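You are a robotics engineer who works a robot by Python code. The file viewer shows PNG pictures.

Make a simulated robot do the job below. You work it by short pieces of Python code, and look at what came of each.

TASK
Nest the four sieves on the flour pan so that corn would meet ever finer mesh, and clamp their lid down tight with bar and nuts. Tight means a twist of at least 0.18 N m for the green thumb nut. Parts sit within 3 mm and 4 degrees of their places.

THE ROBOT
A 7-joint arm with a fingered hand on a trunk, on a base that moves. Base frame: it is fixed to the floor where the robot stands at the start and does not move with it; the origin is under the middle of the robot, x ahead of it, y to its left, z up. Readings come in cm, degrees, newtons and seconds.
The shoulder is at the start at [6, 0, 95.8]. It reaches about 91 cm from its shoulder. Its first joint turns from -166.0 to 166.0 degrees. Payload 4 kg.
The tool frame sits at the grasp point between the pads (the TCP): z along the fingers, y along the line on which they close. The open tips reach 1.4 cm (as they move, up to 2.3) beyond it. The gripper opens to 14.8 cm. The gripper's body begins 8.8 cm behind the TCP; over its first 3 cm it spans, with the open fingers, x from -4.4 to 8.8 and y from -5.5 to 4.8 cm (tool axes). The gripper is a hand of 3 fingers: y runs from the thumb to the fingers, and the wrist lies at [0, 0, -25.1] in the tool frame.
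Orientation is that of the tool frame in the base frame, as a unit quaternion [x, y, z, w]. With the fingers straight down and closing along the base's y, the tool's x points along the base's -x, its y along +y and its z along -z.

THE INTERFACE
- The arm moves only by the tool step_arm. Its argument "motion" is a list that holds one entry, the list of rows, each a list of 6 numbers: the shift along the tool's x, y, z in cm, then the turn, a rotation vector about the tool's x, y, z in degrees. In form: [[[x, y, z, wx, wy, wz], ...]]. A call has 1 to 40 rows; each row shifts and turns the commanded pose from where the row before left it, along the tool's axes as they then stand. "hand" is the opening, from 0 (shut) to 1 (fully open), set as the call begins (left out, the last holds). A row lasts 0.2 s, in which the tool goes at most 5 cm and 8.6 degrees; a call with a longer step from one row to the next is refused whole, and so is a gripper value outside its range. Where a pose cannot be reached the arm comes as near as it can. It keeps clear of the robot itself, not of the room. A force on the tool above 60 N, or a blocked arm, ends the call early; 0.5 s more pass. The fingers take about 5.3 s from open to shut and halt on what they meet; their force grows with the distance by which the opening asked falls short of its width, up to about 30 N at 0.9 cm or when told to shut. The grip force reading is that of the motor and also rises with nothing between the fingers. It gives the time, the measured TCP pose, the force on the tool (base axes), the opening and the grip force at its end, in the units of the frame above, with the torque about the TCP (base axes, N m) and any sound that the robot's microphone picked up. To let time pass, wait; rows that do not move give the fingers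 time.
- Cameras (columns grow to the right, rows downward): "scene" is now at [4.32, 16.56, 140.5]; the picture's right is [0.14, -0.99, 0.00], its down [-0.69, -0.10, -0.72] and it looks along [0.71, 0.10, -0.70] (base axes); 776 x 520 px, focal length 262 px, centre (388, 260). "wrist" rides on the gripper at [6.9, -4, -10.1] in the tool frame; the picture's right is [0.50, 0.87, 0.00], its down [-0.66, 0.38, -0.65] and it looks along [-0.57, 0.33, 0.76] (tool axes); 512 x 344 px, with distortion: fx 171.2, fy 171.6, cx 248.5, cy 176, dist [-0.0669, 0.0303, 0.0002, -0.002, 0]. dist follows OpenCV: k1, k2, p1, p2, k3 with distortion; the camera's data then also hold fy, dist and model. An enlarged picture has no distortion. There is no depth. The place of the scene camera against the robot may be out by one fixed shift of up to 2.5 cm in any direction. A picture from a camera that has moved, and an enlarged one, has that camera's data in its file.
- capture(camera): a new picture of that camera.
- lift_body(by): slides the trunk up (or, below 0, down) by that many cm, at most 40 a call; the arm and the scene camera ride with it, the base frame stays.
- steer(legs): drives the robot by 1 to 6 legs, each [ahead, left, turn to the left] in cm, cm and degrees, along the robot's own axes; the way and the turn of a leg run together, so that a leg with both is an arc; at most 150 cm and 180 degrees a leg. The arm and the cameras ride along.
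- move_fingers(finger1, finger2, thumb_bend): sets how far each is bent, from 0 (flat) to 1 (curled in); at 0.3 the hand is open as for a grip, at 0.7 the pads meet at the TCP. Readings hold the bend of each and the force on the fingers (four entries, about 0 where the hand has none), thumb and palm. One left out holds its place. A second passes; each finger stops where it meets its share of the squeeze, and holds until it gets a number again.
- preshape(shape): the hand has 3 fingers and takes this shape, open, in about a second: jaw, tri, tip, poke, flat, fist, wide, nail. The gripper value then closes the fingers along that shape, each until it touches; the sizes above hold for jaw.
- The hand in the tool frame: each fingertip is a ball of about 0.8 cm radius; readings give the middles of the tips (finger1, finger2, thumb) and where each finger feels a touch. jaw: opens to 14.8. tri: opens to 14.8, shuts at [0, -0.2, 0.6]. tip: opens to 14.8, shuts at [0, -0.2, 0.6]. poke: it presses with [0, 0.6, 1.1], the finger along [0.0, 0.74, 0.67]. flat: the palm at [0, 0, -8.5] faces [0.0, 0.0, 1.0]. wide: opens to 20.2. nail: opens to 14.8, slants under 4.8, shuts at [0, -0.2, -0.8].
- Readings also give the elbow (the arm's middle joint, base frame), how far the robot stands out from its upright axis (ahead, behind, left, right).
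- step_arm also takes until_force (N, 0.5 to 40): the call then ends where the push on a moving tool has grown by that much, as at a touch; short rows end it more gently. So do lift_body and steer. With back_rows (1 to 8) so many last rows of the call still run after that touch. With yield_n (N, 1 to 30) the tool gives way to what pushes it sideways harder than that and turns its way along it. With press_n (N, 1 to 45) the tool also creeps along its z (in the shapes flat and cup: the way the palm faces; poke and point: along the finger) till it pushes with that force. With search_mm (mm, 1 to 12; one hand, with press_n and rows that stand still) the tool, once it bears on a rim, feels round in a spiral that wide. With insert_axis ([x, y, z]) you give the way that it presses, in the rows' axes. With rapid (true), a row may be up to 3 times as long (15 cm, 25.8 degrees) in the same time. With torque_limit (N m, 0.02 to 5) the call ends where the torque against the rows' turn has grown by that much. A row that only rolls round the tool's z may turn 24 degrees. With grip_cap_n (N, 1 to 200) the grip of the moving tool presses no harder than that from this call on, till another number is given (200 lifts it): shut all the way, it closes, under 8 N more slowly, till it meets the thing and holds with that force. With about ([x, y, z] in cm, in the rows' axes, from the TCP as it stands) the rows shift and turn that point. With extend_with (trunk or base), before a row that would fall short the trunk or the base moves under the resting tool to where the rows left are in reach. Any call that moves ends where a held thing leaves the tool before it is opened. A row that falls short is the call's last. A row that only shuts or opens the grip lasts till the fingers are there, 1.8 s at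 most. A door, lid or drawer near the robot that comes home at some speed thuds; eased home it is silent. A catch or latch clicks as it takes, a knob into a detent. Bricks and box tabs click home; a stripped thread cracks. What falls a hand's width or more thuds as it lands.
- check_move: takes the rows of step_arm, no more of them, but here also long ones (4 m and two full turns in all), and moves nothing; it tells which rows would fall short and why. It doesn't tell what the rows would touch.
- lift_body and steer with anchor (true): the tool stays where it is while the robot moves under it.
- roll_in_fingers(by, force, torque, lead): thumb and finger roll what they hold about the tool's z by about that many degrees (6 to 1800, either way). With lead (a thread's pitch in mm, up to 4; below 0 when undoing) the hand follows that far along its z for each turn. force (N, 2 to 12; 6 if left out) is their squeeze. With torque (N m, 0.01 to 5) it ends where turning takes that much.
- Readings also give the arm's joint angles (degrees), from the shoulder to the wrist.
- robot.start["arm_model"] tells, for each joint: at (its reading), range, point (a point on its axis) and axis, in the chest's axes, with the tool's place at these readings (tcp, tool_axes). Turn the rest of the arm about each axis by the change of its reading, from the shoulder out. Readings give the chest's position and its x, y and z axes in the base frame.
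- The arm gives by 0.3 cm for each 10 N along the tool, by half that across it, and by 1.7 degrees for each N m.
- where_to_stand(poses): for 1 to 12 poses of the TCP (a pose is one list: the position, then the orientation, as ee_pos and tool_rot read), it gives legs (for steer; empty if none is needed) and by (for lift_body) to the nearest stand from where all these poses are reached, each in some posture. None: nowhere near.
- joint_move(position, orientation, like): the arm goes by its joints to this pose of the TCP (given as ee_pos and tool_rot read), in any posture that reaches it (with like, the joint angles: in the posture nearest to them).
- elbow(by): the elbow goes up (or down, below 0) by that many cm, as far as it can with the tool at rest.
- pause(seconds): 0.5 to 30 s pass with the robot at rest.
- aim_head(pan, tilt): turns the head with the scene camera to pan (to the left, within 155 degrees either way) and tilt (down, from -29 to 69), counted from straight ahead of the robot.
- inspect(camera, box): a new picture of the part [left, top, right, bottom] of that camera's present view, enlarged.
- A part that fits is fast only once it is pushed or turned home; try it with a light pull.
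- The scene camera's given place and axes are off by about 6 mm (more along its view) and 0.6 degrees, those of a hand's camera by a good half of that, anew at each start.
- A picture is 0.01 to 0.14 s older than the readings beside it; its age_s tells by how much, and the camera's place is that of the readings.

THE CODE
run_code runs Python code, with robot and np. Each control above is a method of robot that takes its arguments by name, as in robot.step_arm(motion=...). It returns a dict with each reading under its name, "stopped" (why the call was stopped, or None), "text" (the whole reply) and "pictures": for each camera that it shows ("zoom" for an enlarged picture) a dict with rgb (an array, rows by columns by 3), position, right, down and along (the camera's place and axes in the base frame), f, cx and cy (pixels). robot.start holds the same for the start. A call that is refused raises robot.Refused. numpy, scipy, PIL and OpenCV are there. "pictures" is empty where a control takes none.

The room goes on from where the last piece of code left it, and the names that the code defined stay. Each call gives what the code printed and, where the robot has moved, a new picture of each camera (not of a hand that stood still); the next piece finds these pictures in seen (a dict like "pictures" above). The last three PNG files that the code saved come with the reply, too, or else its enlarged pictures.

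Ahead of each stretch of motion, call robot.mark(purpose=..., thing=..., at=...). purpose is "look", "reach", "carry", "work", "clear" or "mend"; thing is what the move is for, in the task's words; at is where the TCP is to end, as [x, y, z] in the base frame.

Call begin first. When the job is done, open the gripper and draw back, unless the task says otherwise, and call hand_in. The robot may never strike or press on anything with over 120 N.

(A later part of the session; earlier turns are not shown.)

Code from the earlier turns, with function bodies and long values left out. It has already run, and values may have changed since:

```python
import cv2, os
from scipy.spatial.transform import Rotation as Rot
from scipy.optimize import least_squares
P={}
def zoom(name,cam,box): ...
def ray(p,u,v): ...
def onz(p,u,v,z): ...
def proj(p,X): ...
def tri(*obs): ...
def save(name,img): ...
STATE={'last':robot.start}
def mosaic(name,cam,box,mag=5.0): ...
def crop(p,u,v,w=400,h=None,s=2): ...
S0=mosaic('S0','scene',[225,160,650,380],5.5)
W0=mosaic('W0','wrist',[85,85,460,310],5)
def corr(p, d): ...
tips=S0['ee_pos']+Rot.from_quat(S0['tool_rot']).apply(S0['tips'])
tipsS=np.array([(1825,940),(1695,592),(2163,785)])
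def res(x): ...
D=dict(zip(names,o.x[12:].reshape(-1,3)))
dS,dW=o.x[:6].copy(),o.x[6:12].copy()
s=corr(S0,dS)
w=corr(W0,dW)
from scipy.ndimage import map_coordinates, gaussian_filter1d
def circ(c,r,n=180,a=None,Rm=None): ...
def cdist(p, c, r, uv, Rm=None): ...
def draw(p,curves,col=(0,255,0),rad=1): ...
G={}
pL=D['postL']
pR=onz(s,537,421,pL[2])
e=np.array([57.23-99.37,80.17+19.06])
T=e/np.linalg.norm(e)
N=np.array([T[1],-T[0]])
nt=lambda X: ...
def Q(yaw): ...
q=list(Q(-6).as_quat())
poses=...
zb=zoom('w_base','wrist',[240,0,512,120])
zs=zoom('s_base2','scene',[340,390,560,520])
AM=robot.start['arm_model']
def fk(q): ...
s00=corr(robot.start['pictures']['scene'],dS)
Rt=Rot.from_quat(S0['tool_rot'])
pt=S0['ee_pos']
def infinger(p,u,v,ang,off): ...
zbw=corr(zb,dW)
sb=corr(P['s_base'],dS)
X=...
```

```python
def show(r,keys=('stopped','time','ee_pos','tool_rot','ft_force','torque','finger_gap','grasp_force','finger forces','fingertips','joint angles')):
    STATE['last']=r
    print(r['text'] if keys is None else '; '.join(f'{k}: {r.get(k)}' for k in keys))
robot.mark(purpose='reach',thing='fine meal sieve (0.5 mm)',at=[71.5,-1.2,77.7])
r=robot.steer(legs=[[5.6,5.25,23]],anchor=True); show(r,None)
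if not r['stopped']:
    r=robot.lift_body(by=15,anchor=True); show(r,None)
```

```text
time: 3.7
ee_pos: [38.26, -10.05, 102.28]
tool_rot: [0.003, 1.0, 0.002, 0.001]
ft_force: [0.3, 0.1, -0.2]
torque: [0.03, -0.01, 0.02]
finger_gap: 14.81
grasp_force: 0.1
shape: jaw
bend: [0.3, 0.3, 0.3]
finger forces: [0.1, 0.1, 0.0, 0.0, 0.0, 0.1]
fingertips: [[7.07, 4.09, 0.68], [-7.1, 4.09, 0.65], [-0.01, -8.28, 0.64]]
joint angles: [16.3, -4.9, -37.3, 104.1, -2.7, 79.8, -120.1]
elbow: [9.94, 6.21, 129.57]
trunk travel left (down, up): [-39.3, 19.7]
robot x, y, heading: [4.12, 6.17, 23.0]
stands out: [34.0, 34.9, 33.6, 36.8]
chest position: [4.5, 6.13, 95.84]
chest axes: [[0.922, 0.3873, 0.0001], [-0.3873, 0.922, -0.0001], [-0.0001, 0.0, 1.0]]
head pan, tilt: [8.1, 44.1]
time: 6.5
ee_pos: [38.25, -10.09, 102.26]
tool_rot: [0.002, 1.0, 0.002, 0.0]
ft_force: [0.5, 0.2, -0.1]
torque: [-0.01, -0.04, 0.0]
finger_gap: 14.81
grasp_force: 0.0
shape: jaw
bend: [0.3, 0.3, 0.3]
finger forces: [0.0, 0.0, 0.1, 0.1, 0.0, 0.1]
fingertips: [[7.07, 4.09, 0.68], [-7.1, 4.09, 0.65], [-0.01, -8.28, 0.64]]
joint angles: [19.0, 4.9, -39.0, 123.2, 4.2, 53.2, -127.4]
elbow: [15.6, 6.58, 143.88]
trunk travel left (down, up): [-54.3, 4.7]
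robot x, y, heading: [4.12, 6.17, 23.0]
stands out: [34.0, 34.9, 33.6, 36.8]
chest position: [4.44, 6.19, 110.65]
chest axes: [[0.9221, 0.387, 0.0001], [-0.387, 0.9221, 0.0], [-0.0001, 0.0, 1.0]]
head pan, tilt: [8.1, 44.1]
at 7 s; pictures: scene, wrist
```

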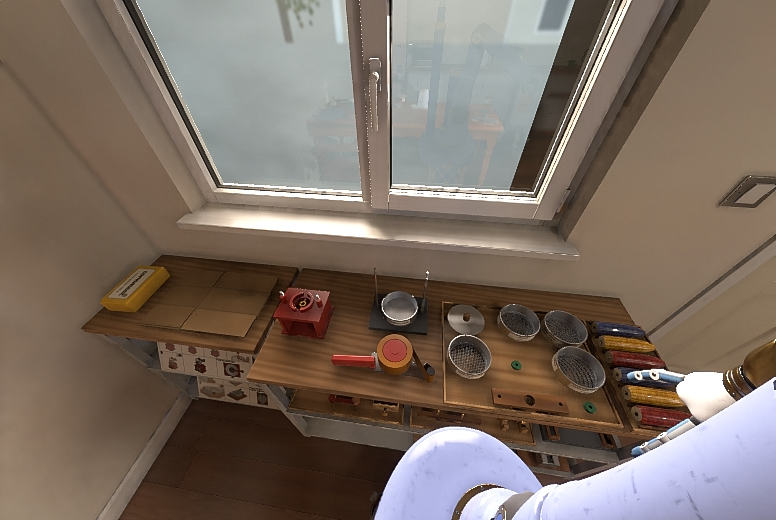

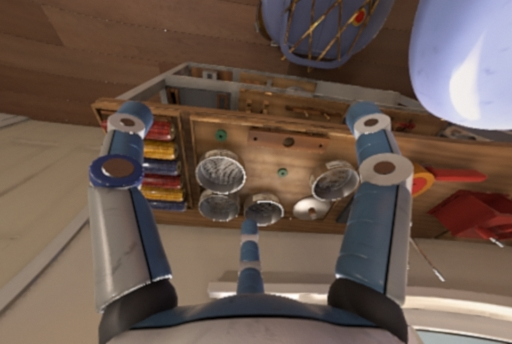

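```python
S1=mosaic('S1','scene',[355,255,700,462],6)
W1=mosaic('W1','wrist',[140,110,455,290],5)
CAL={'scene':np.r_[dS,0],'wrist':np.r_[dW,0]}
VD={}   # per-view correction: world shift(3), world rotation about camera (3)
def cam(p,cal=None,vd=None):
    c=(cal or CAL)[p['cam']]; q=corr(p,c[:6]); q['f']=p['f']*(1+c[6]/100)
    d=vd if vd is not None else VD.get(p.get('name'))
    if d is not None:
        Rm=Rot.from_rotvec(np.radians(d[3:6])).as_matrix(); piv=p['ee_pos'] if p['cam']=='wrist' and p.get('name')!='W0' else (np.array([4.4,6.2,110.]))
        q['position']=Rm@(q['position']-piv)+piv+d[:3]
        for k in('right','down','along'): q[k]=Rm@q[k]
    return q
for n in('S0','W0','S1','W1'): P[n]['name']=n
def overlay(p,extra=[]):
    q=cam(p); cs=[circ(G[n][:3],G[n][3],int(20+G[n][3]*12)) for n in G]+extra
    return draw(q,cs,rad=0.9)
for n in('nutA','nutB'): G[n]=np.r_[D[n],0.42]
for n in('barL','barR'): G[n]=np.r_[D[n],0.5]
G['barC']=np.r_[D['barC'],1.45]; G['postL']=np.r_[pL,.4]; G['postR']=np.r_[pR,.4]
save('S1o',overlay(S1)); save('W1o',overlay(W1))
```

```text
at 7 s; pictures: W1o.png
```

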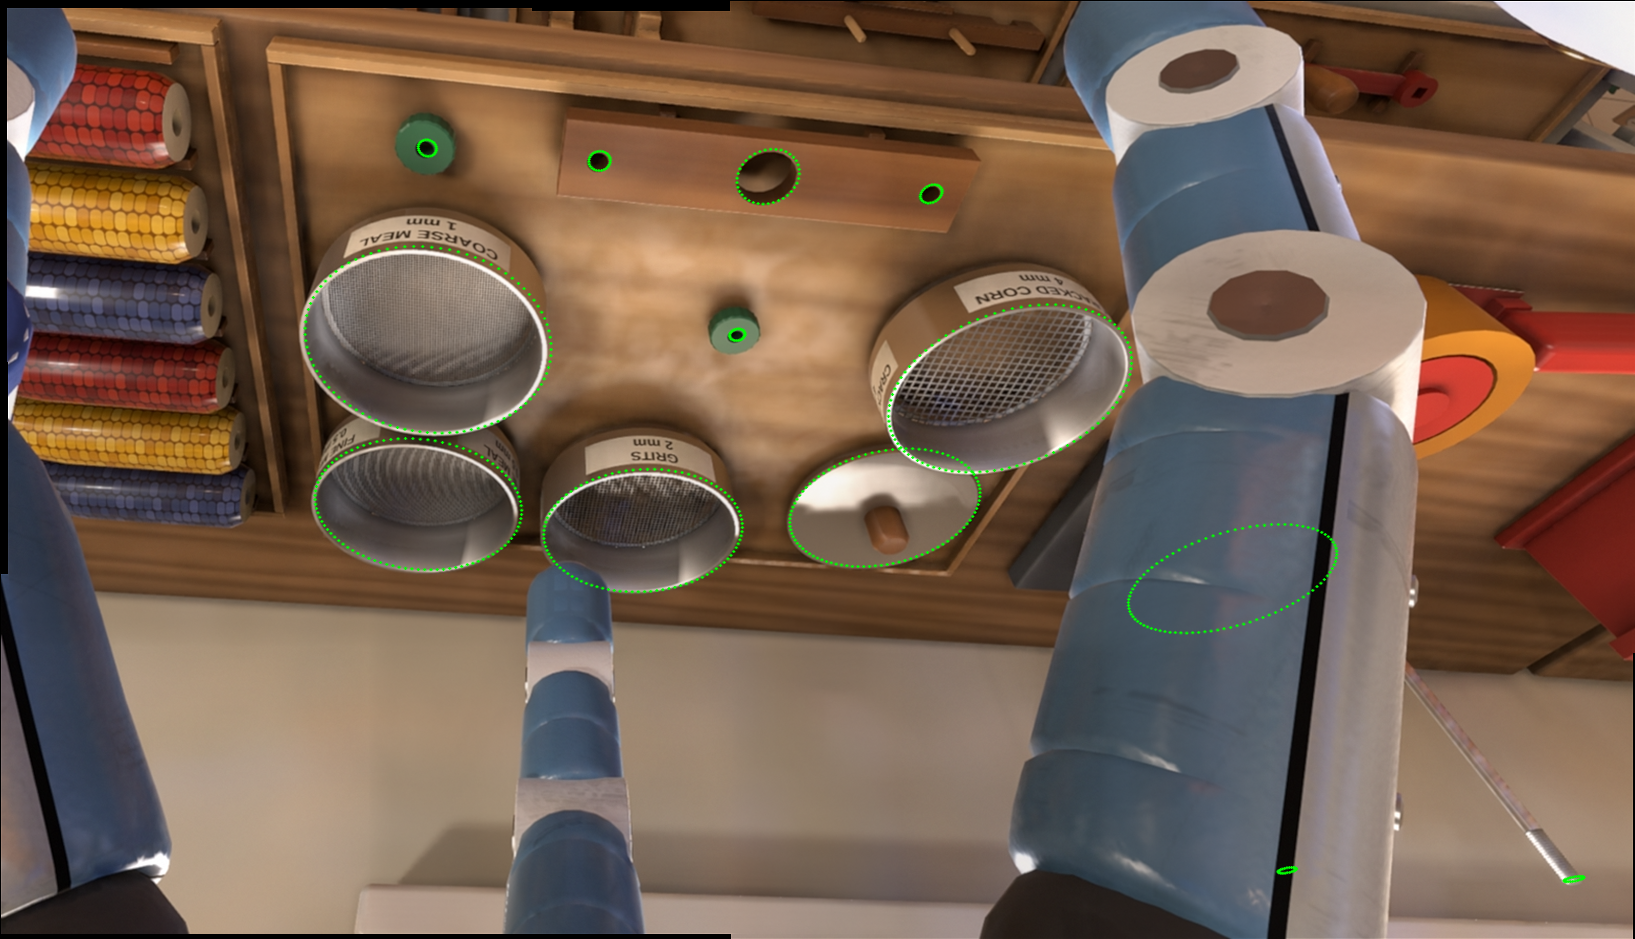

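View /workdir/runs/start0/S1o.png

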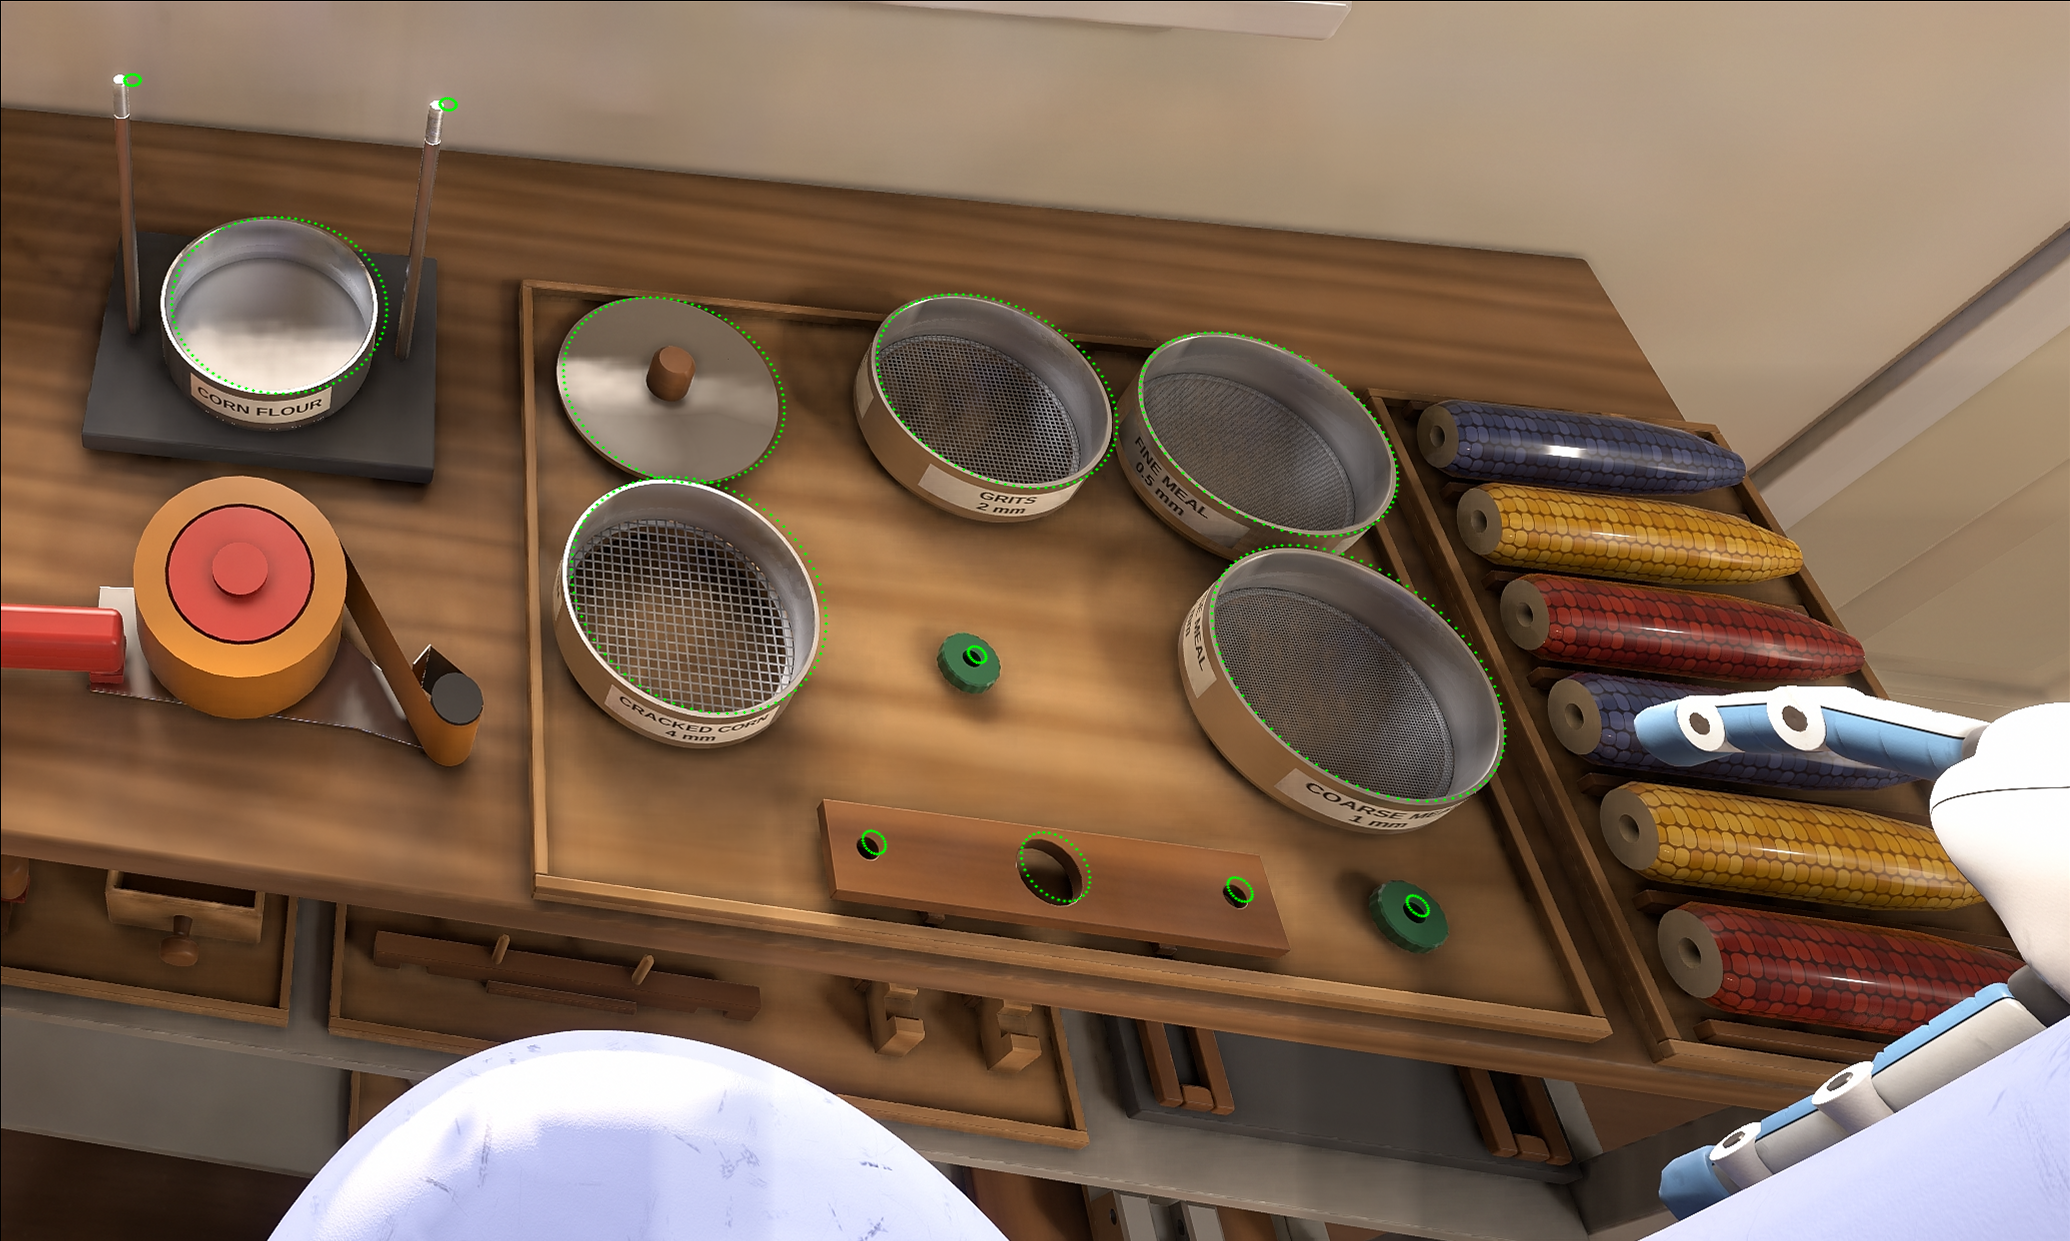

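```python
from scipy.spatial.transform import Slerp
def cur():
    L=STATE['last']; return np.array(L['ee_pos'],float),Rot.from_quat(L['tool_rot'])
def yaw_of(Rq): return (Rq*Rot.from_quat([0,1,0,0]).inv()).as_rotvec(degrees=True)
def dense(pts,blend):
    pts=[np.array(p,float) for p in pts]; out=[pts[0]]
    for i in range(1,len(pts)-1):
        a,b,c=pts[i-1:i+2]; la,lc=np.linalg.norm(a-b),np.linalg.norm(c-b)
        ra=min(blend,la*(0.8 if i==1 else .5)); rc=min(blend,lc*(0.8 if i==len(pts)-2 else .5))
        A=b+(a-b)/la*ra; Cc=b+(c-b)/lc*rc
        for t in np.linspace(0,1,20): out.append((1-t)**2*A+2*t*(1-t)*b+t*t*Cc)
    out.append(pts[-1]); return np.array(out)
def plan(way,R1=None,v=4.0,acc=1.0,blend=6,start=None,rot_span=(0,1),wmax=7.5):
    p0,R0=start or cur(); R1=R0 if R1 is None else R1
    Dn=dense([p0]+list(way),blend); sl=np.r_[0,np.cumsum(np.linalg.norm(np.diff(Dn,axis=0),axis=1))]; Ltot=max(sl[-1],1e-6)
    ang=np.degrees((R0.inv()*R1).magnitude())
    for n in range(1,200):
        k=np.arange(n); ramp=max(1.0,v/acc); wv=np.minimum(1,np.minimum(k+0.7,n-k-0.3)/ramp)
        if wv.sum()*v>=Ltot and wv.sum()*wmax*(rot_span[1]-rot_span[0])>=ang: break
    u=np.cumsum(wv)/wv.sum(); S_=Slerp([0,1],Rot.concatenate([R0,R1])); rows=[]; pp,Rp=p0,R0
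    for ui in u:
        p=np.array([np.interp(ui*Ltot,sl,Dn[:,j]) for j in range(3)]); Rn=S_(np.clip((ui-rot_span[0])/(rot_span[1]-rot_span[0]),0,1))
        rows.append([float(x) for x in np.r_[Rp.inv().apply(p-pp),(Rp.inv()*Rn).as_rotvec(degrees=True)]]); pp,Rp=p,Rn
    return rows
def go(way,R1=None,v=4.0,acc=1.0,blend=6,start=None,rot_span=(0,1),tail=0,quiet=False,**kw):
    rows=plan(way,R1,v,acc,blend,start,rot_span)+[[0.]*6]*tail
    assert len(rows)<=40,len(rows)
    r=robot.step_arm(motion=[rows],**kw); STATE['last']=r
    if not quiet: show(r); print('  rows',len(rows),'err',np.array(r['ee_pos'])-np.array(way[-1]),'rot',yaw_of(cur()[1]), [l for l in r['text'].split('\n') if not any(l.startswith(k) for k in robot.start)])
    return r
tg=np.r_[G['fine'][:2],85.0]
rows=plan([[62,-3.5,93],tg],Q(2)); print(len(rows),robot.check_move(motion=[rows])['text'])
robot.mark(purpose='reach',thing='fine meal sieve (0.5 mm)',at=[71.5,-1.2,78.2])
r=go([[66,-2.6,91],tg],Q(2))
```

```text
14 every row is in reach
fingertips at the last pose, as now bent (base frame): [[64.3, 2.6, 84.6], [78.5, 3.1, 84.7], [71.9, -9.4, 84.6]]
stopped: None; time: 9.8; ee_pos: [71.46, -1.34, 85.2]; tool_rot: [-0.016, 1.0, 0.0, 0.001]; ft_force: [-0.3, -0.2, 0.4]; torque: [0.01, -0.03, -0.01]; finger_gap: 14.81; grasp_force: 0.0; finger forces: [0.0, 0.0, 0.0, 0.0, 0.1, 0.0]; fingertips: [[7.07, 4.09, 0.68], [-7.1, 4.09, 0.65], [-0.01, -8.28, 0.64]]; joint angles: [21.3, 66.7, -24.5, 53.0, 24.9, 64.5, -111.9]
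  rows 14 err [-0.06 -0.15  0.2 ] rot [ 0.   -0.11  1.83] ["joints allow a turn about the tool's z of: [300.0, -80.0]"]
at 10 s; pictures: scene, wrist
```

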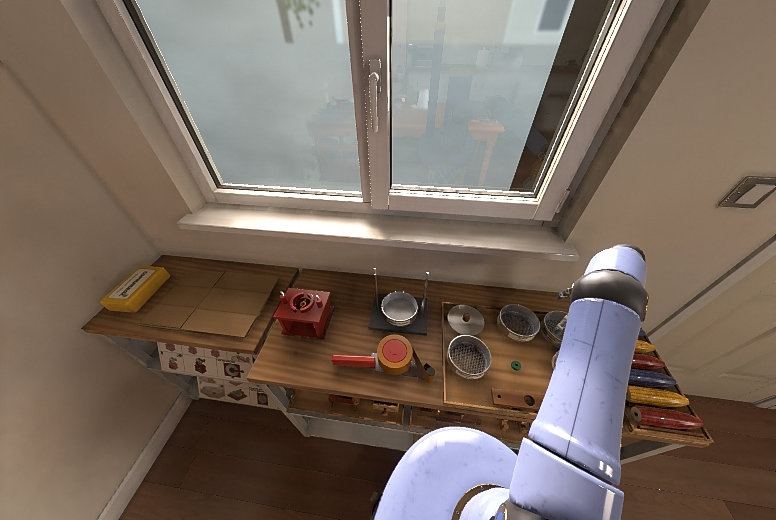

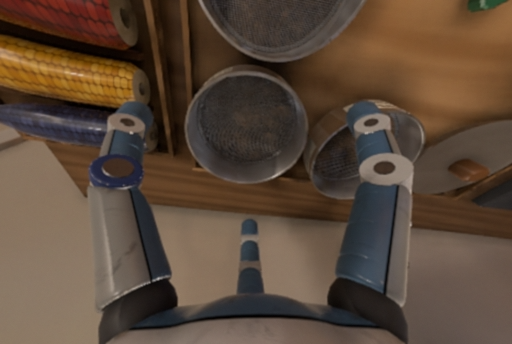

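```python
def snap(name,camn,box,mag=4):
    p=mosaic(name,camn,box,mag); p['name']=name; return p
W2=snap('W2','wrist',[90,0,512,220],4)
save('W2o',overlay(W2))
print(W2['position'], Rot.from_quat(W2['tool_rot']).inv().apply(W2['position']-W2['ee_pos']),Rot.from_quat(W1['tool_rot']).inv().apply(W1['position']-W1['ee_pos']),Rot.from_quat(W0['tool_rot']).inv().apply(W0['position']-W0['ee_pos']))
r=robot.capture(camera='wrist'); print(r['text'], r.keys())
```

```text
[64.76 -5.41 95.21] [  6.81  -3.85 -10.02] [  6.9   -4.11 -10.16] [  6.98  -4.13 -10.06]
taken dict_keys(['stopped', 'text', 'taken', 'pictures'])
at 10 s; pictures: W2o.png
```

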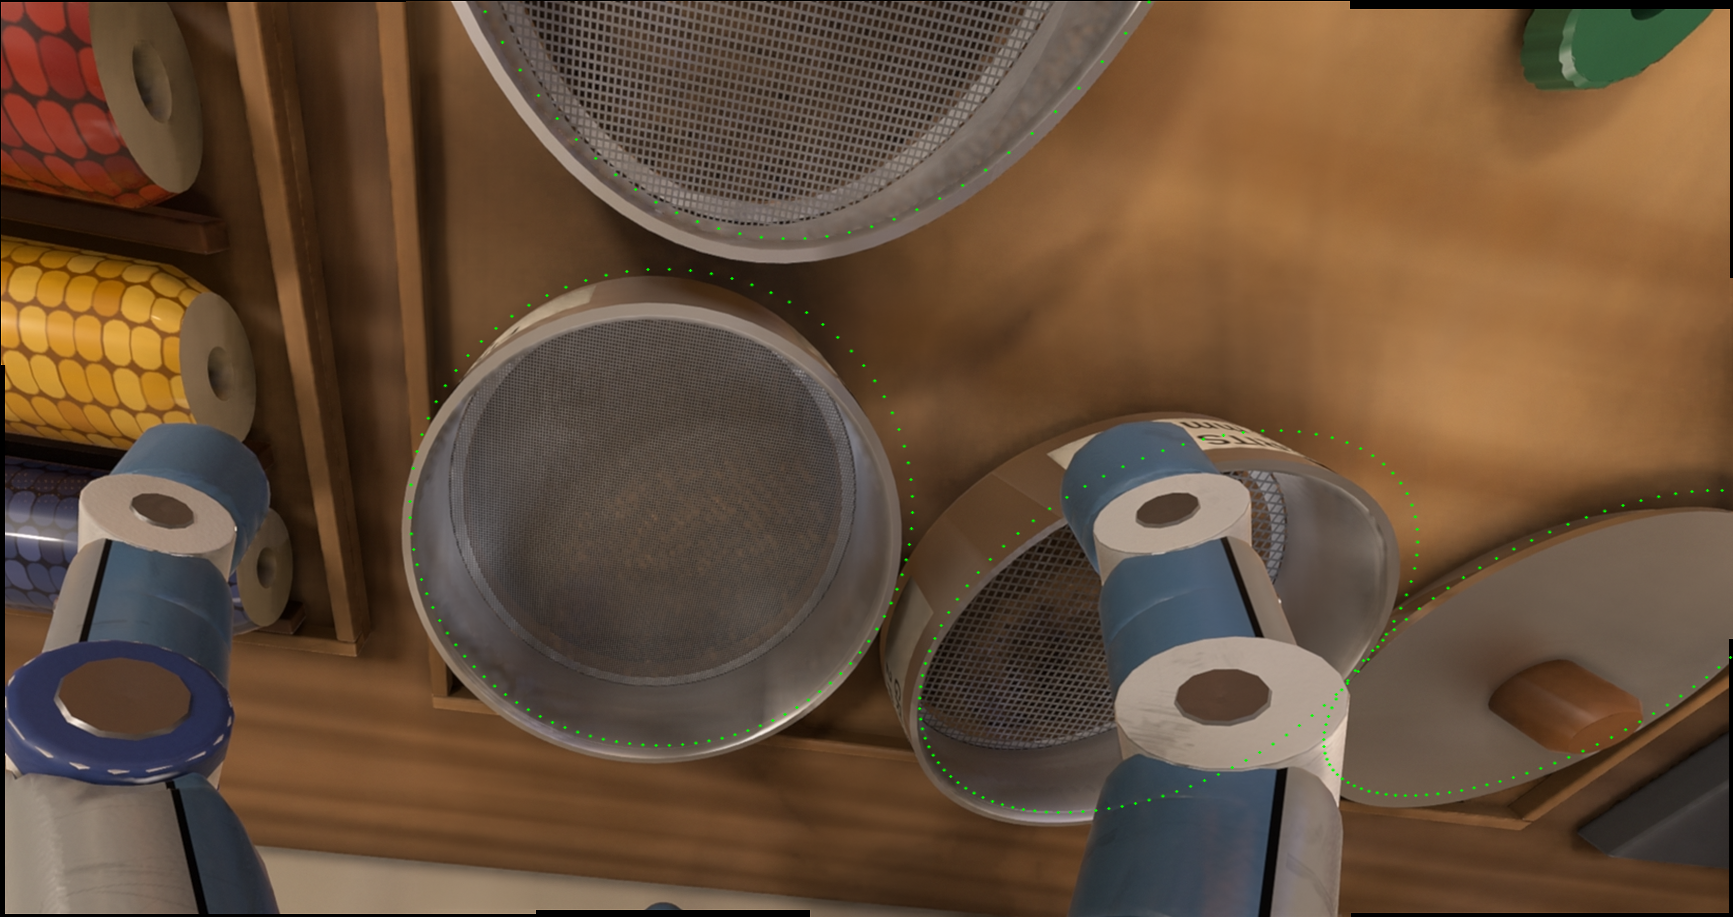

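```python
OBS={}   # (view,feature)->uv on circle
PTS={}   # (view,feature)->uv of the point
RIMW=0.30
def edgefit(q,c,r,srch=0.5,width=0,n=180,arcs=None,Rm=None,dr=None,sign=0,minG=3):
    Rm_=np.eye(3) if Rm is None else Rm
    th=np.linspace(0,2*np.pi,n,endpoint=False)
    if arcs: th=np.concatenate([np.radians(np.arange(a,b,360/n)) for a,b in arcs])
    pxcm=q['f']/np.dot(np.array(c)-q['position'],q['along']); st=0.33/pxcm
    ext=min(srch*1.5+width/2+4/pxcm,r*0.98); rho=np.arange(-ext,ext,st)
    E=np.stack([np.cos(th),np.sin(th),0*th],1)@Rm_.T
    X=np.array(c)+E[:,None,:]*(r+rho)[None,:,None]; uv=proj(q,X.reshape(-1,3))
    img=q['rgb']; prof=np.stack([map_coordinates(img[...,k],[uv[:,1],uv[:,0]],order=1,output=np.float32,mode='nearest') for k in range(3)],-1).reshape(len(th),len(rho),3)
    ok=((uv[:,0]>12)&(uv[:,1]>12)&(uv[:,0]<img.shape[1]-12)&(uv[:,1]<img.shape[0]-12)).reshape(len(th),-1)
    gr=gaussian_filter1d(prof,2.5,axis=1,order=1)*3
    g=(np.linalg.norm(gr,axis=2) if sign==0 else np.maximum(0,sign*gr.sum(2)/1.73))*ok
    gs=g/(g+8)
    if width:
        k=int(round(width/2/st)); gs=np.sqrt(np.roll(gs,k,1)*np.roll(gs,-k,1)); g=np.sqrt(np.roll(g,k,1)*np.roll(g,-k,1))
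    B=np.stack([np.ones_like(th),np.cos(th),np.sin(th),np.cos(2*th),np.sin(2*th)],1)
    gb=gaussian_filter1d(gs,2,axis=1); stp=max(0.8/pxcm,srch/14); rng=np.arange(-srch,srch+1e-6,stp); dr=srch/2 if dr is None else dr
    Pm=np.array(np.meshgrid(np.arange(-dr,dr+1e-6,stp),rng,rng)).reshape(3,-1).T
    idx=np.clip(np.round((Pm@B[:,:3].T-rho[0])/st).astype(int),0,len(rho)-1)
    sc=gb[np.arange(len(th))[None,:],idx].sum(1); a=np.r_[Pm[sc.argmax()],0,0]
    for win in(9,6,4):
        cen=(B@a-rho[0])/st; m=np.abs(np.arange(len(rho))[None,:]-cen[:,None])<=win
        j=np.clip((g*m).argmax(1),1,len(rho)-2); i=np.arange(len(th)); g0,g1,g2=g[i,j-1],g[i,j],g[i,j+1]
        good=(g1>=g0)&(g1>=g2)&(g1>minG)&m[i,j]; off=rho[j]+st*np.clip(0.5*(g0-g2)/(g0-2*g1+g2-1e-9),-1,1)
        if good.sum()<8: return np.zeros((0,2))
        a=least_squares(lambda a:np.r_[(B[good]@a-off[good])*pxcm,a[3:]*pxcm*0.5],a,loss='cauchy',f_scale=0.6).x
    good&=np.abs(B@a-off)*pxcm<1.0
    return proj(q,np.array(c)+E[good]*(r+off[good])[:,None])
SV=['fine','coarse','grits','crack']
for n in SV+['pan']: G[n][3]=6.1
def meas(v,n,srch=0.5,**kw):
    wd=RIMW if n.split('_')[0] in SV+['pan'] else 0
    small=G[n][3]<2
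    uv=edgefit(cam(P[v]),G[n][:3],G[n][3],srch=min(srch,G[n][3]*0.6),width=wd,n=40 if small else 150,**kw)
    if len(uv): OBS[(v,n)]=uv
    else: OBS.pop((v,n),None)
    return len(uv)
for v in('S0','W0','S1','W1'):
    print(v,[(n,meas(v,n,0.7,dr=0.15,**({'sign':1} if G[n][3]<1 else {}))) for n in G if not n.startswith('post') and not(n=='pan' and v[0]=='W')])
print([meas('W2',n,1.0,dr=0.3) for n in('fine','coarse','grits','lid')])
def showobs(v):
    im=P[v]['rgb'].copy()
    for (vv,n),uv in OBS.items():
        if vv==v:
            for u_,v_ in uv: cv2.circle(im,(int(round(u_*8)),int(round(v_*8))),9,(255,0,0),-1,cv2.LINE_AA,3)
    return im
save('o1',showobs('W2')); save('o2',showobs('S1')[50:1000,50:1550])
```

```text
S0 [('fine', 139), ('grits', 134), ('coarse', 149), ('crack', 145), ('lid', 134), ('pan', 130), ('nutA', 40), ('nutB', 40), ('barL', 40), ('barR', 40), ('barC', 40)]
W0 [('fine', 144), ('grits', 125), ('coarse', 150), ('crack', 135), ('lid', 127), ('nutA', 40), ('nutB', 40), ('barL', 40), ('barR', 40), ('barC', 40)]
S1 [('fine', 150), ('grits', 148), ('coarse', 147), ('crack', 147), ('lid', 143), ('pan', 131), ('nutA', 39), ('nutB', 37), ('barL', 39), ('barR', 40), ('barC', 40)]
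W1 [('fine', 147), ('grits', 123), ('coarse', 150), ('crack', 130), ('lid', 128), ('nutA', 40), ('nutB', 40), ('barL', 40), ('barR', 40), ('barC', 40)]
[139, 25, 95, 87]
at 10 s; pictures: o1.png, o2.png
```

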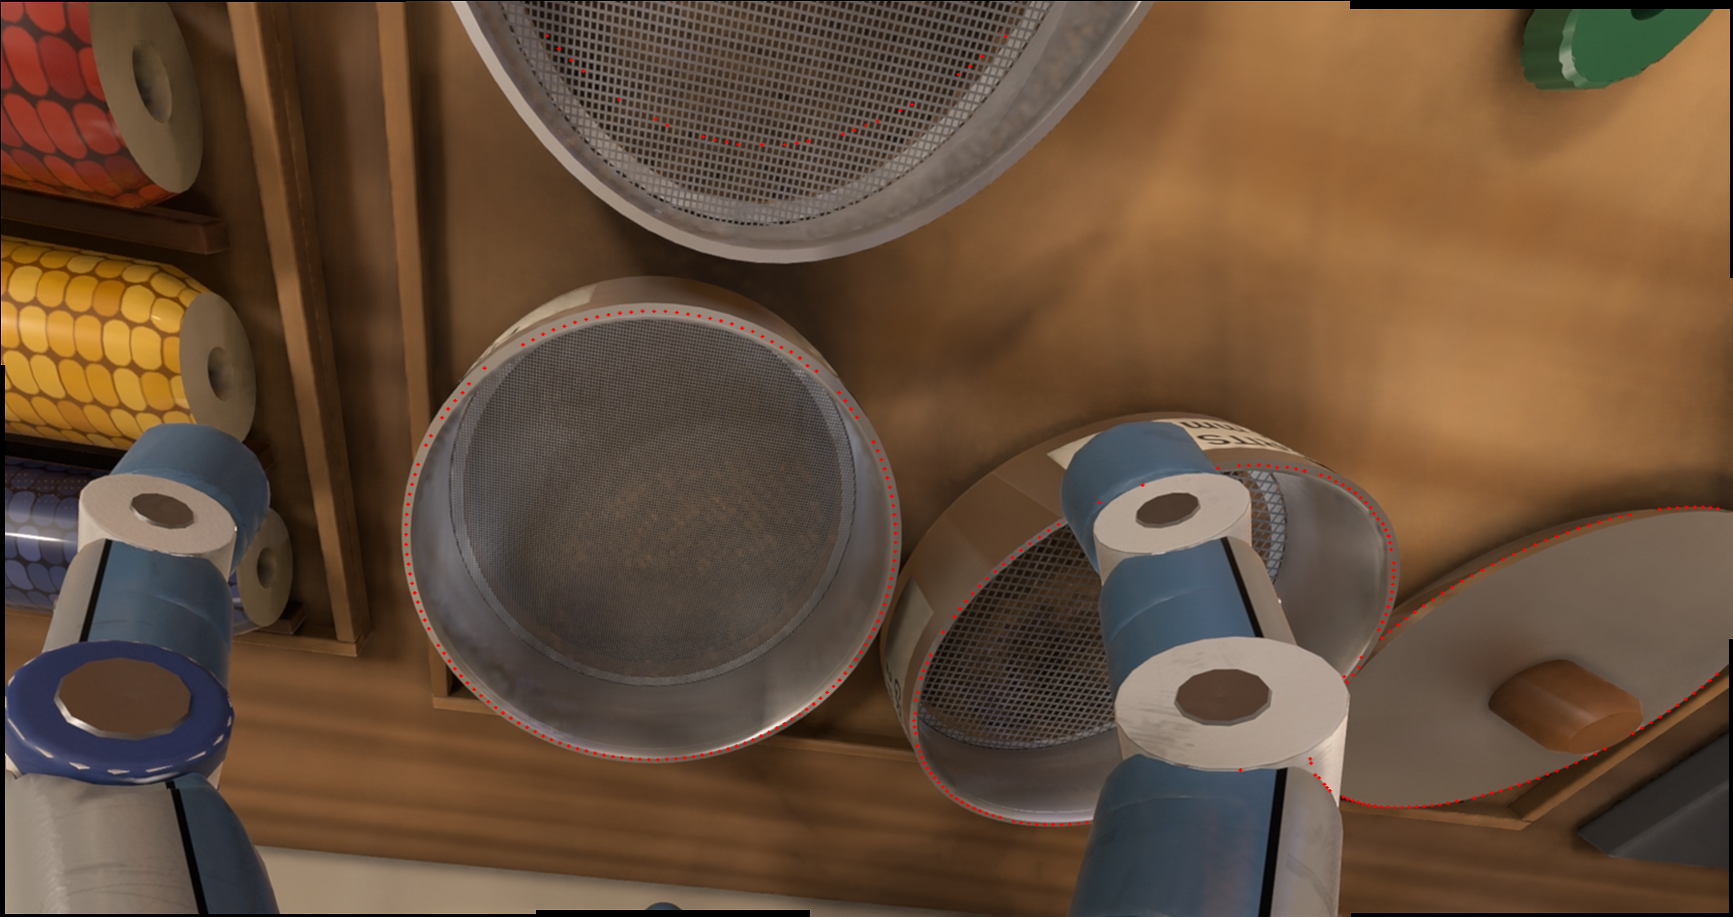

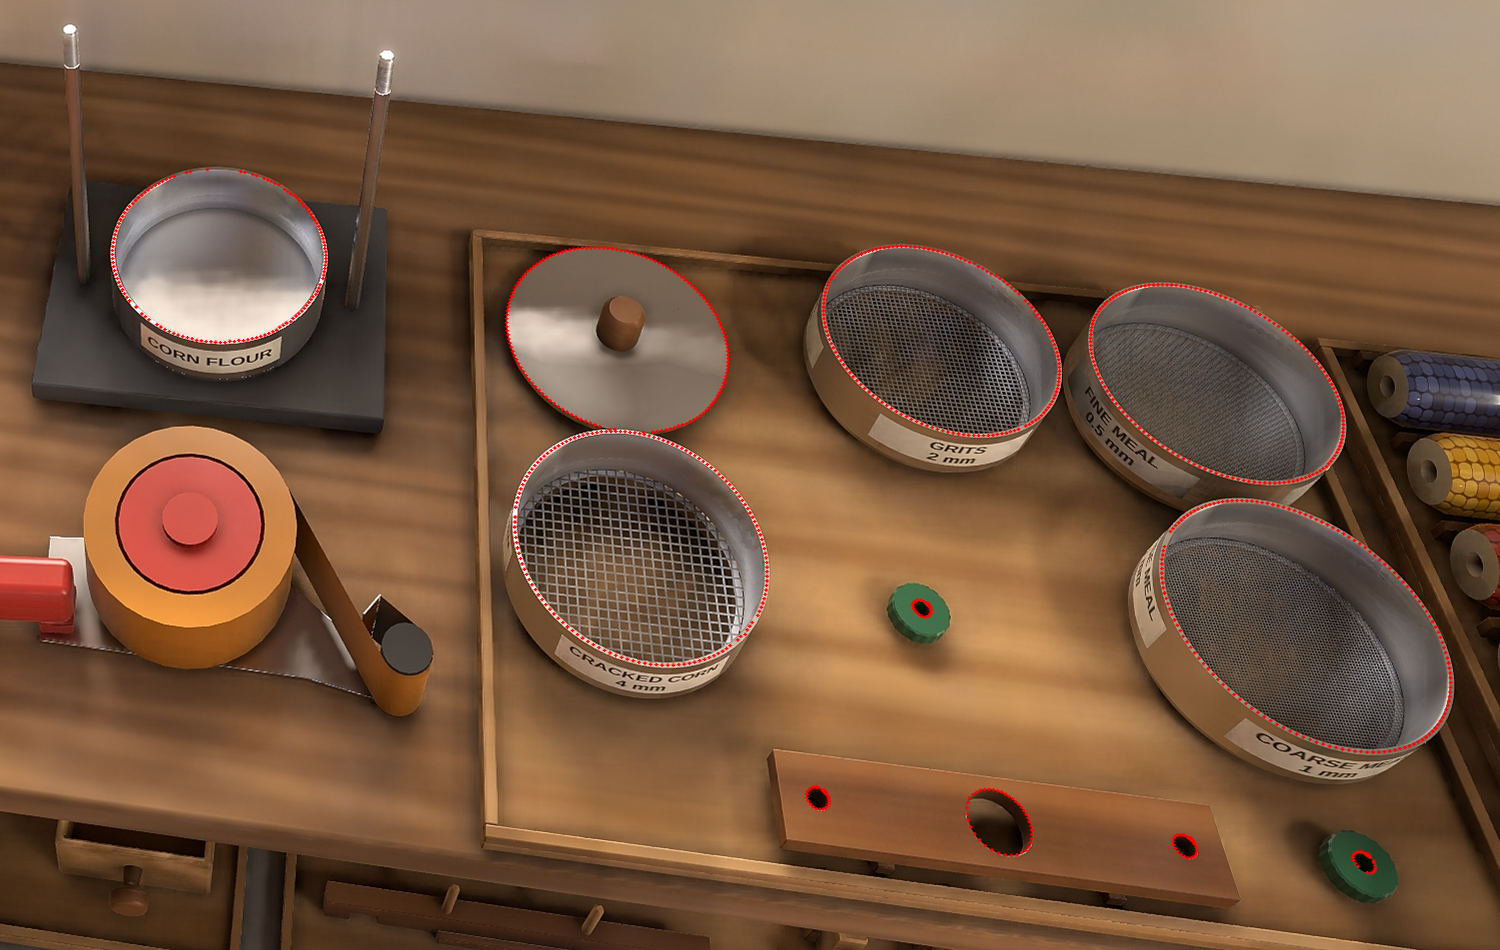

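```python
OBS.pop(('W2','coarse'))
PTS.update({('S0','postL'):(175,486),('S0','postR'):(537,421),('W0','postL'):(1853,1014),('S1','postL'):(119.5,78.5),('S1','postR'):(437.5,104.5),('W1','postL'):(1571,881)})
SAMEZ=[SV,['nutA','nutB'],['barL','barC','barR'],['postL','postR']]; SAMER=[SV+['pan']]
EXTRA=[]
def BA(verbose=True,sp=0.08,sr=0.12):
    views=sorted({v for v,_ in list(OBS)+list(PTS)}); fs=[n for n in G if any(n==m for _,m in list(OBS)+list(PTS))]
    x0=np.r_[CAL['scene'],CAL['wrist'],np.zeros(3),np.concatenate([VD.get(v,np.zeros(6)) for v in views]),np.concatenate([G[n] for n in fs])]
    nv=17+6*len(views); G0={n:G[n].copy() for n in fs}
    def un(x): return {'scene':x[:7],'wrist':x[7:14]},x[14:17],dict(zip(views,x[17:nv].reshape(-1,6))),dict(zip(fs,x[nv:].reshape(-1,4)))
    sub={k:uv[::max(1,len(uv)//30)] for k,uv in OBS.items()}
    def res(x,det=False):
        cal,odo,vd,g=un(x); cs={v:cam(P[v],cal,vd[v]) for v in views}; r=[]; dd={}
        for (v,n),uv in sub.items():
            e=cdist(cs[v],g[n][:3],g[n][3],uv); dd[(v,n)]=np.sqrt(np.mean(e**2)); e=e/(1+(e/1.5)**2)**.25; r.append(e*np.sqrt((8 if g[n][3]>2 else 4)/len(uv))/0.5)
        for (v,n),uv in PTS.items():
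            e=proj(cs[v],g[n][:3])[0]-uv; dd[(v,n)]=np.linalg.norm(e); r.append(e/1.0)
        r+= [cal['scene']/[1.5,1.5,1.5,.6,.6,.6,.2],cal['wrist']/[.3,.3,.4,.35,.35,.35,.2],odo/[.4,.4,.4]]
        for v in views:
            d=vd[v].copy()
            if v in('S0','W0'): d[[0,1,5]]-=odo
            r.append(d/[sp,sp,sp,sr,sr,sr])
        r.append((proj(cam(P['S0'],cal,np.zeros(6)),tips)-tipsS).ravel()/8)
        for grp in SAMEZ: z=np.array([g[n][2] for n in grp if n in g]); r.append((z-z.mean())/0.01)
        for grp in SAMER: z=np.array([g[n][3] for n in grp if n in g]); r.append((z-z.mean())/0.01)
        r.append(np.concatenate([(g[n]-G0[n])/20 for n in fs]))
        for f_ in EXTRA: r.append(np.atleast_1d(f_(g,cal,vd)))
        return dd if det else np.concatenate(r)
    o=least_squares(res,x0,method='lm'); cal,odo,vd,g=un(o.x); sd=np.sqrt(np.diag(np.linalg.inv(o.jac.T@o.jac))); cs,_,_,gs=un(sd)
    CAL.update({k:v.copy() for k,v in cal.items()}); VD.update({k:v.copy() for k,v in vd.items()}); G.update({k:v.copy() for k,v in g.items()})
    print('cost',round(o.cost,1),'odo',odo)
    for k in cal: print(k,cal[k],'+-',cs[k])
    if verbose:
        for v in views: print(v,vd[v])
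        for n in fs: print(n,g[n],'+-',gs[n][:3])
    print('bad',{k:round(e,1) for k,e in res(o.x,True).items() if e>0.9})
BA(False); print(meas('W2','coarse',0.12)); BA()
```

```text
cost 118.2 odo [-0.19  0.06 -0.05]
scene [-0.82  0.13  1.49  0.22 -0.39  0.2   0.04] +- [0.22 0.18 0.31 0.1  0.15 0.14 0.15]
wrist [ 0.13 -0.33 -0.06  0.25  0.17  0.04  0.24] +- [0.21 0.16 0.25 0.09 0.12 0.14 0.17]
bad {('W2', 'lid'): np.float64(3.3), ('W0', 'postL'): np.float64(1.2)}
47
cost 126.2 odo [-0.19  0.08 -0.08]
scene [-0.79  0.17  1.46  0.27 -0.41  0.19  0.06] +- [0.22 0.18 0.31 0.1  0.15 0.14 0.15]
wrist [ 0.15 -0.31 -0.04  0.23  0.2   0.02  0.19] +- [0.21 0.16 0.25 0.08 0.12 0.14 0.17]
S0 [-0.26  0.15  0.03  0.05  0.05 -0.06]
S1 [ 0.1  -0.07 -0.01  0.01 -0.03 -0.08]
W0 [-0.12  0.02  0.01 -0.01 -0.13 -0.1 ]
W1 [-0.09  0.01  0.02  0.01  0.03  0.01]
W2 [-0.    0.05 -0.04 -0.03  0.08 -0.02]
fine [71.91 -0.86 79.14  6.14] +- [0.24 0.18 0.25]
grits [67.16 12.44 79.15  6.13] +- [0.24 0.17 0.25]
coarse [59.41 -5.76 79.16  6.13] +- [0.23 0.17 0.25]
crack [47.01 22.85 79.15  6.14] +- [0.23 0.16 0.25]
lid [60.55 27.98 75.81  6.29] +- [0.24 0.18 0.26]
pan [51.47 49.42 79.73  6.14] +- [0.28 0.21 0.28]
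nutA [52.56  9.46 76.17  0.42] +- [0.23 0.16 0.26]
nutB [ 50.59 -10.03  76.17   0.43] +- [0.22 0.16 0.26]
barL [40.58 11.78 76.66  0.48] +- [0.22 0.15 0.26]
barR [46.94 -2.88 76.67  0.48] +- [0.22 0.16 0.26]
barC [43.76  4.45 76.66  1.39] +- [0.22 0.15 0.26]
postL [48.38 56.83 96.93  0.4 ] +- [0.28 0.22 0.24]
postR [54.98 42.17 96.93  0.4 ] +- [0.26 0.19 0.24]
bad {('W2', 'lid'): np.float64(3.4), ('W0', 'postL'): np.float64(1.1)}
at 10 s; pictures: none, as the robot has not moved
```

```python
OBS.pop(('W2','lid'))
def camR(p):
    Rm=np.stack([p['right'],p['down'],p['along']],1); return Rot.from_matrix(Rm)
for v in('W0','W1','W2'): print((Rot.from_quat(P[v]['tool_rot']).inv()*camR(P[v])).as_matrix().T.ravel()*100)
_a=np.radians(49.2); _e=np.array([-np.cos(np.pi/6),0.5,0]); _al=_e*np.cos(_a)+np.array([0,0,np.sin(_a)]); _r=np.array([0.5,np.cos(np.pi/6),0])
RTC=Rot.from_matrix(np.stack([_r,np.cross(_al,_r),_al],1)); PTC=np.array([6.93,-4.0,-10.1])
def tcpcam(p):
    Rt=camR(p)*RTC.inv(); return np.array(p['position'])-Rt.apply(PTC),Rt
LOG=[]
def cur():
    L=STATE['last']
    p=L['pictures'].get('wrist') or robot.capture(camera='wrist')['pictures']['wrist']
    return tcpcam(p)
def go(way,R1=None,v=4.0,acc=1.0,blend=6,start=None,rot_span=(0,1),tail=0,quiet=False,**kw):
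    rows=plan(way,R1,v,acc,blend,start,rot_span)+[[0.]*6]*tail
    assert len(rows)<=40,len(rows)
    r=robot.step_arm(motion=[rows],**kw); rep(r,way[-1],quiet); return r
def rep(r,tg=None,quiet=False):
    STATE['last']=r; pc,Rc=cur(); LOG.append(({k:v for k,v in r.items() if k!='pictures'},tg,pc,Rc))
    if not quiet:
        show(r); print('   camTCP',pc,'rot',yaw_of(Rc),*(('err ee',np.array(r['ee_pos'])-tg,'err cam',pc-tg) if tg is not None else ()), [l for l in r['text'].split('\n') if not any(l.startswith(k) for k in list(robot.start)+['joints allow'])])
print(cur()[0],yaw_of(cur()[1]))
r=go([np.r_[G['fine'][:2],78.7]],Q(2),v=1.5,acc=0.6,until_force=6)
if not r['stopped']:
    r=robot.step_arm(motion=[[[0]*6]],hand=0.0,grip_cap_n=12); rep(r)
```

```text
[ 50.28  86.44  -0.2  -65.44  37.91 -65.42 -56.47  33.02  75.63]
[ 49.99  86.61   0.06 -65.34  37.76 -65.61 -56.85  32.75  75.47]
[ 50.18  86.5   -0.01 -65.47  37.97 -65.37 -56.54  32.81  75.68]
[71.57 -1.17 85.13] [ 0.02 -0.13  1.95]
stopped: None; time: 12.9; ee_pos: [71.92, -0.94, 78.64]; tool_rot: [-0.016, 1.0, 0.0, 0.001]; ft_force: [-0.7, 0.1, 0.7]; torque: [-0.01, 0.06, 0.0]; finger_gap: 14.81; grasp_force: 0.0; finger forces: [0.0, 0.0, 0.0, 0.0, 0.1, 0.1]; fingertips: [[7.07, 4.09, 0.68], [-7.1, 4.09, 0.65], [-0.01, -8.28, 0.64]]; joint angles: [22.3, 74.1, -22.6, 49.2, 25.1, 60.4, -111.1]
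   camTCP [71.98 -0.89 78.59] rot [-0.   -0.17  1.98] err ee [ 0.01 -0.08 -0.06] err cam [ 0.07 -0.03 -0.11] []
stopped: None; time: 15.0; ee_pos: [71.91, -0.95, 78.64]; tool_rot: [-0.016, 1.0, 0.0, 0.0]; ft_force: [0.4, -0.6, 0.2]; torque: [0.01, 0.03, -0.03]; finger_gap: 12.0; grasp_force: 12.2; finger forces: [10.0, 11.0, 0.1, 0.0, 11.3, 0.1]; fingertips: [[5.6, 3.27, 0.69], [-5.84, 3.51, 0.64], [0.01, -7.09, 0.63]]; joint angles: [22.4, 74.1, -22.6, 49.1, 25.2, 60.5, -111.1]
   camTCP [71.97 -0.9  78.59] rot [ 0.04 -0.15  1.97] ['mean force: [0.15, -0.16, -0.04]', 'touch: [[5.11, 3.01, 0.63], [-5.47, 3.19, 0.55], [-0.02, -6.41, 0.18]]']
at 15 s; pictures: scene, wrist
```

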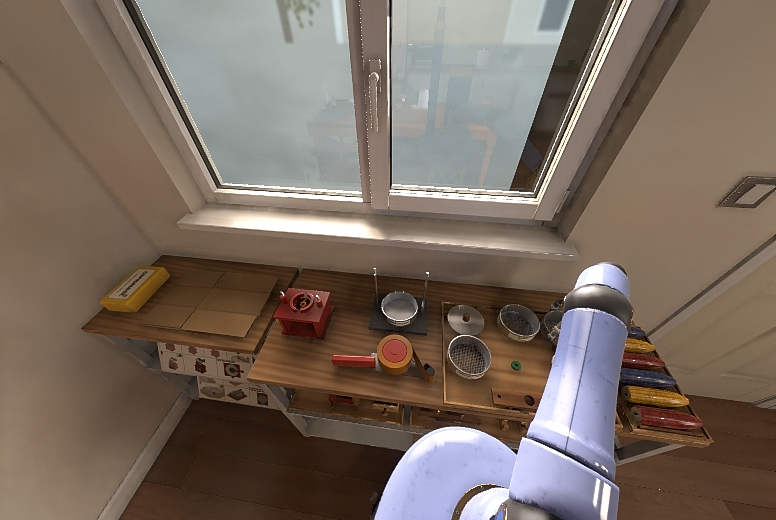

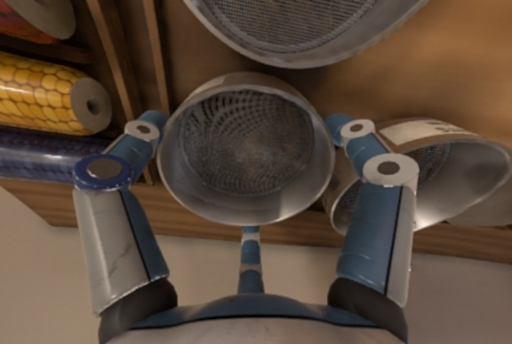

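```python
W3=snap('W3','wrist',[60,0,512,250],3.5)
G['fine_h']=G['fine'].copy(); SAMER[0].append('fine_h')
print(meas('W3','fine_h',0.5,dr=0.1),meas('W3','coarse',0.15),meas('W3','grits',0.25))
BA()
pc,Rc=tcpcam(W3); print('in hand',Rc.inv().apply(G['fine_h'][:3]-pc))
save('o1',showobs('W3'))
```

```text
114 26 79
cost 76.3 odo [-0.21  0.07 -0.09]
scene [-0.85  0.09  1.43  0.22 -0.35  0.25  0.13] +- [0.22 0.17 0.3  0.1  0.14 0.13 0.15]
wrist [ 0.09 -0.34 -0.03  0.26  0.19  0.04  0.19] +- [0.2  0.15 0.25 0.07 0.11 0.13 0.16]
S0 [-0.3   0.14  0.03  0.04  0.05 -0.07]
S1 [ 0.11 -0.06 -0.01  0.01 -0.02 -0.1 ]
W0 [-0.13  0.    0.02  0.05 -0.12 -0.12]
W1 [-0.1  -0.01  0.01  0.07  0.03 -0.01]
W2 [ 0.    0.05 -0.08 -0.05 -0.01  0.01]
W3 [-0.01  0.02  0.03 -0.1   0.07 -0.  ]
fine [71.94 -0.94 79.06  6.14] +- [0.23 0.17 0.25]
grits [67.19 12.38 79.07  6.13] +- [0.23 0.17 0.25]
coarse [59.42 -5.84 79.07  6.13] +- [0.22 0.16 0.25]
crack [47.05 22.84 79.07  6.14] +- [0.23 0.16 0.25]
lid [60.59 27.95 75.75  6.27] +- [0.23 0.17 0.25]
pan [51.53 49.42 79.67  6.14] +- [0.26 0.2  0.27]
nutA [52.58  9.42 76.09  0.42] +- [0.22 0.16 0.25]
nutB [ 50.58 -10.1   76.08   0.43] +- [0.22 0.16 0.25]
barL [40.59 11.76 76.58  0.48] +- [0.22 0.15 0.25]
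barR [46.95 -2.94 76.58  0.48] +- [0.22 0.15 0.25]
barC [43.77  4.41 76.58  1.39] +- [0.22 0.15 0.25]
postL [48.44 56.82 96.92  0.4 ] +- [0.26 0.21 0.24]
postR [55.02 42.15 96.92  0.4 ] +- [0.25 0.19 0.24]
fine_h [72.   -0.86 79.1   6.14] +- [0.23 0.17 0.25]
bad {('W0', 'postL'): np.float64(1.1)}
in hand [-0.03  0.03 -0.51]
at 15 s; pictures: o1.png
```

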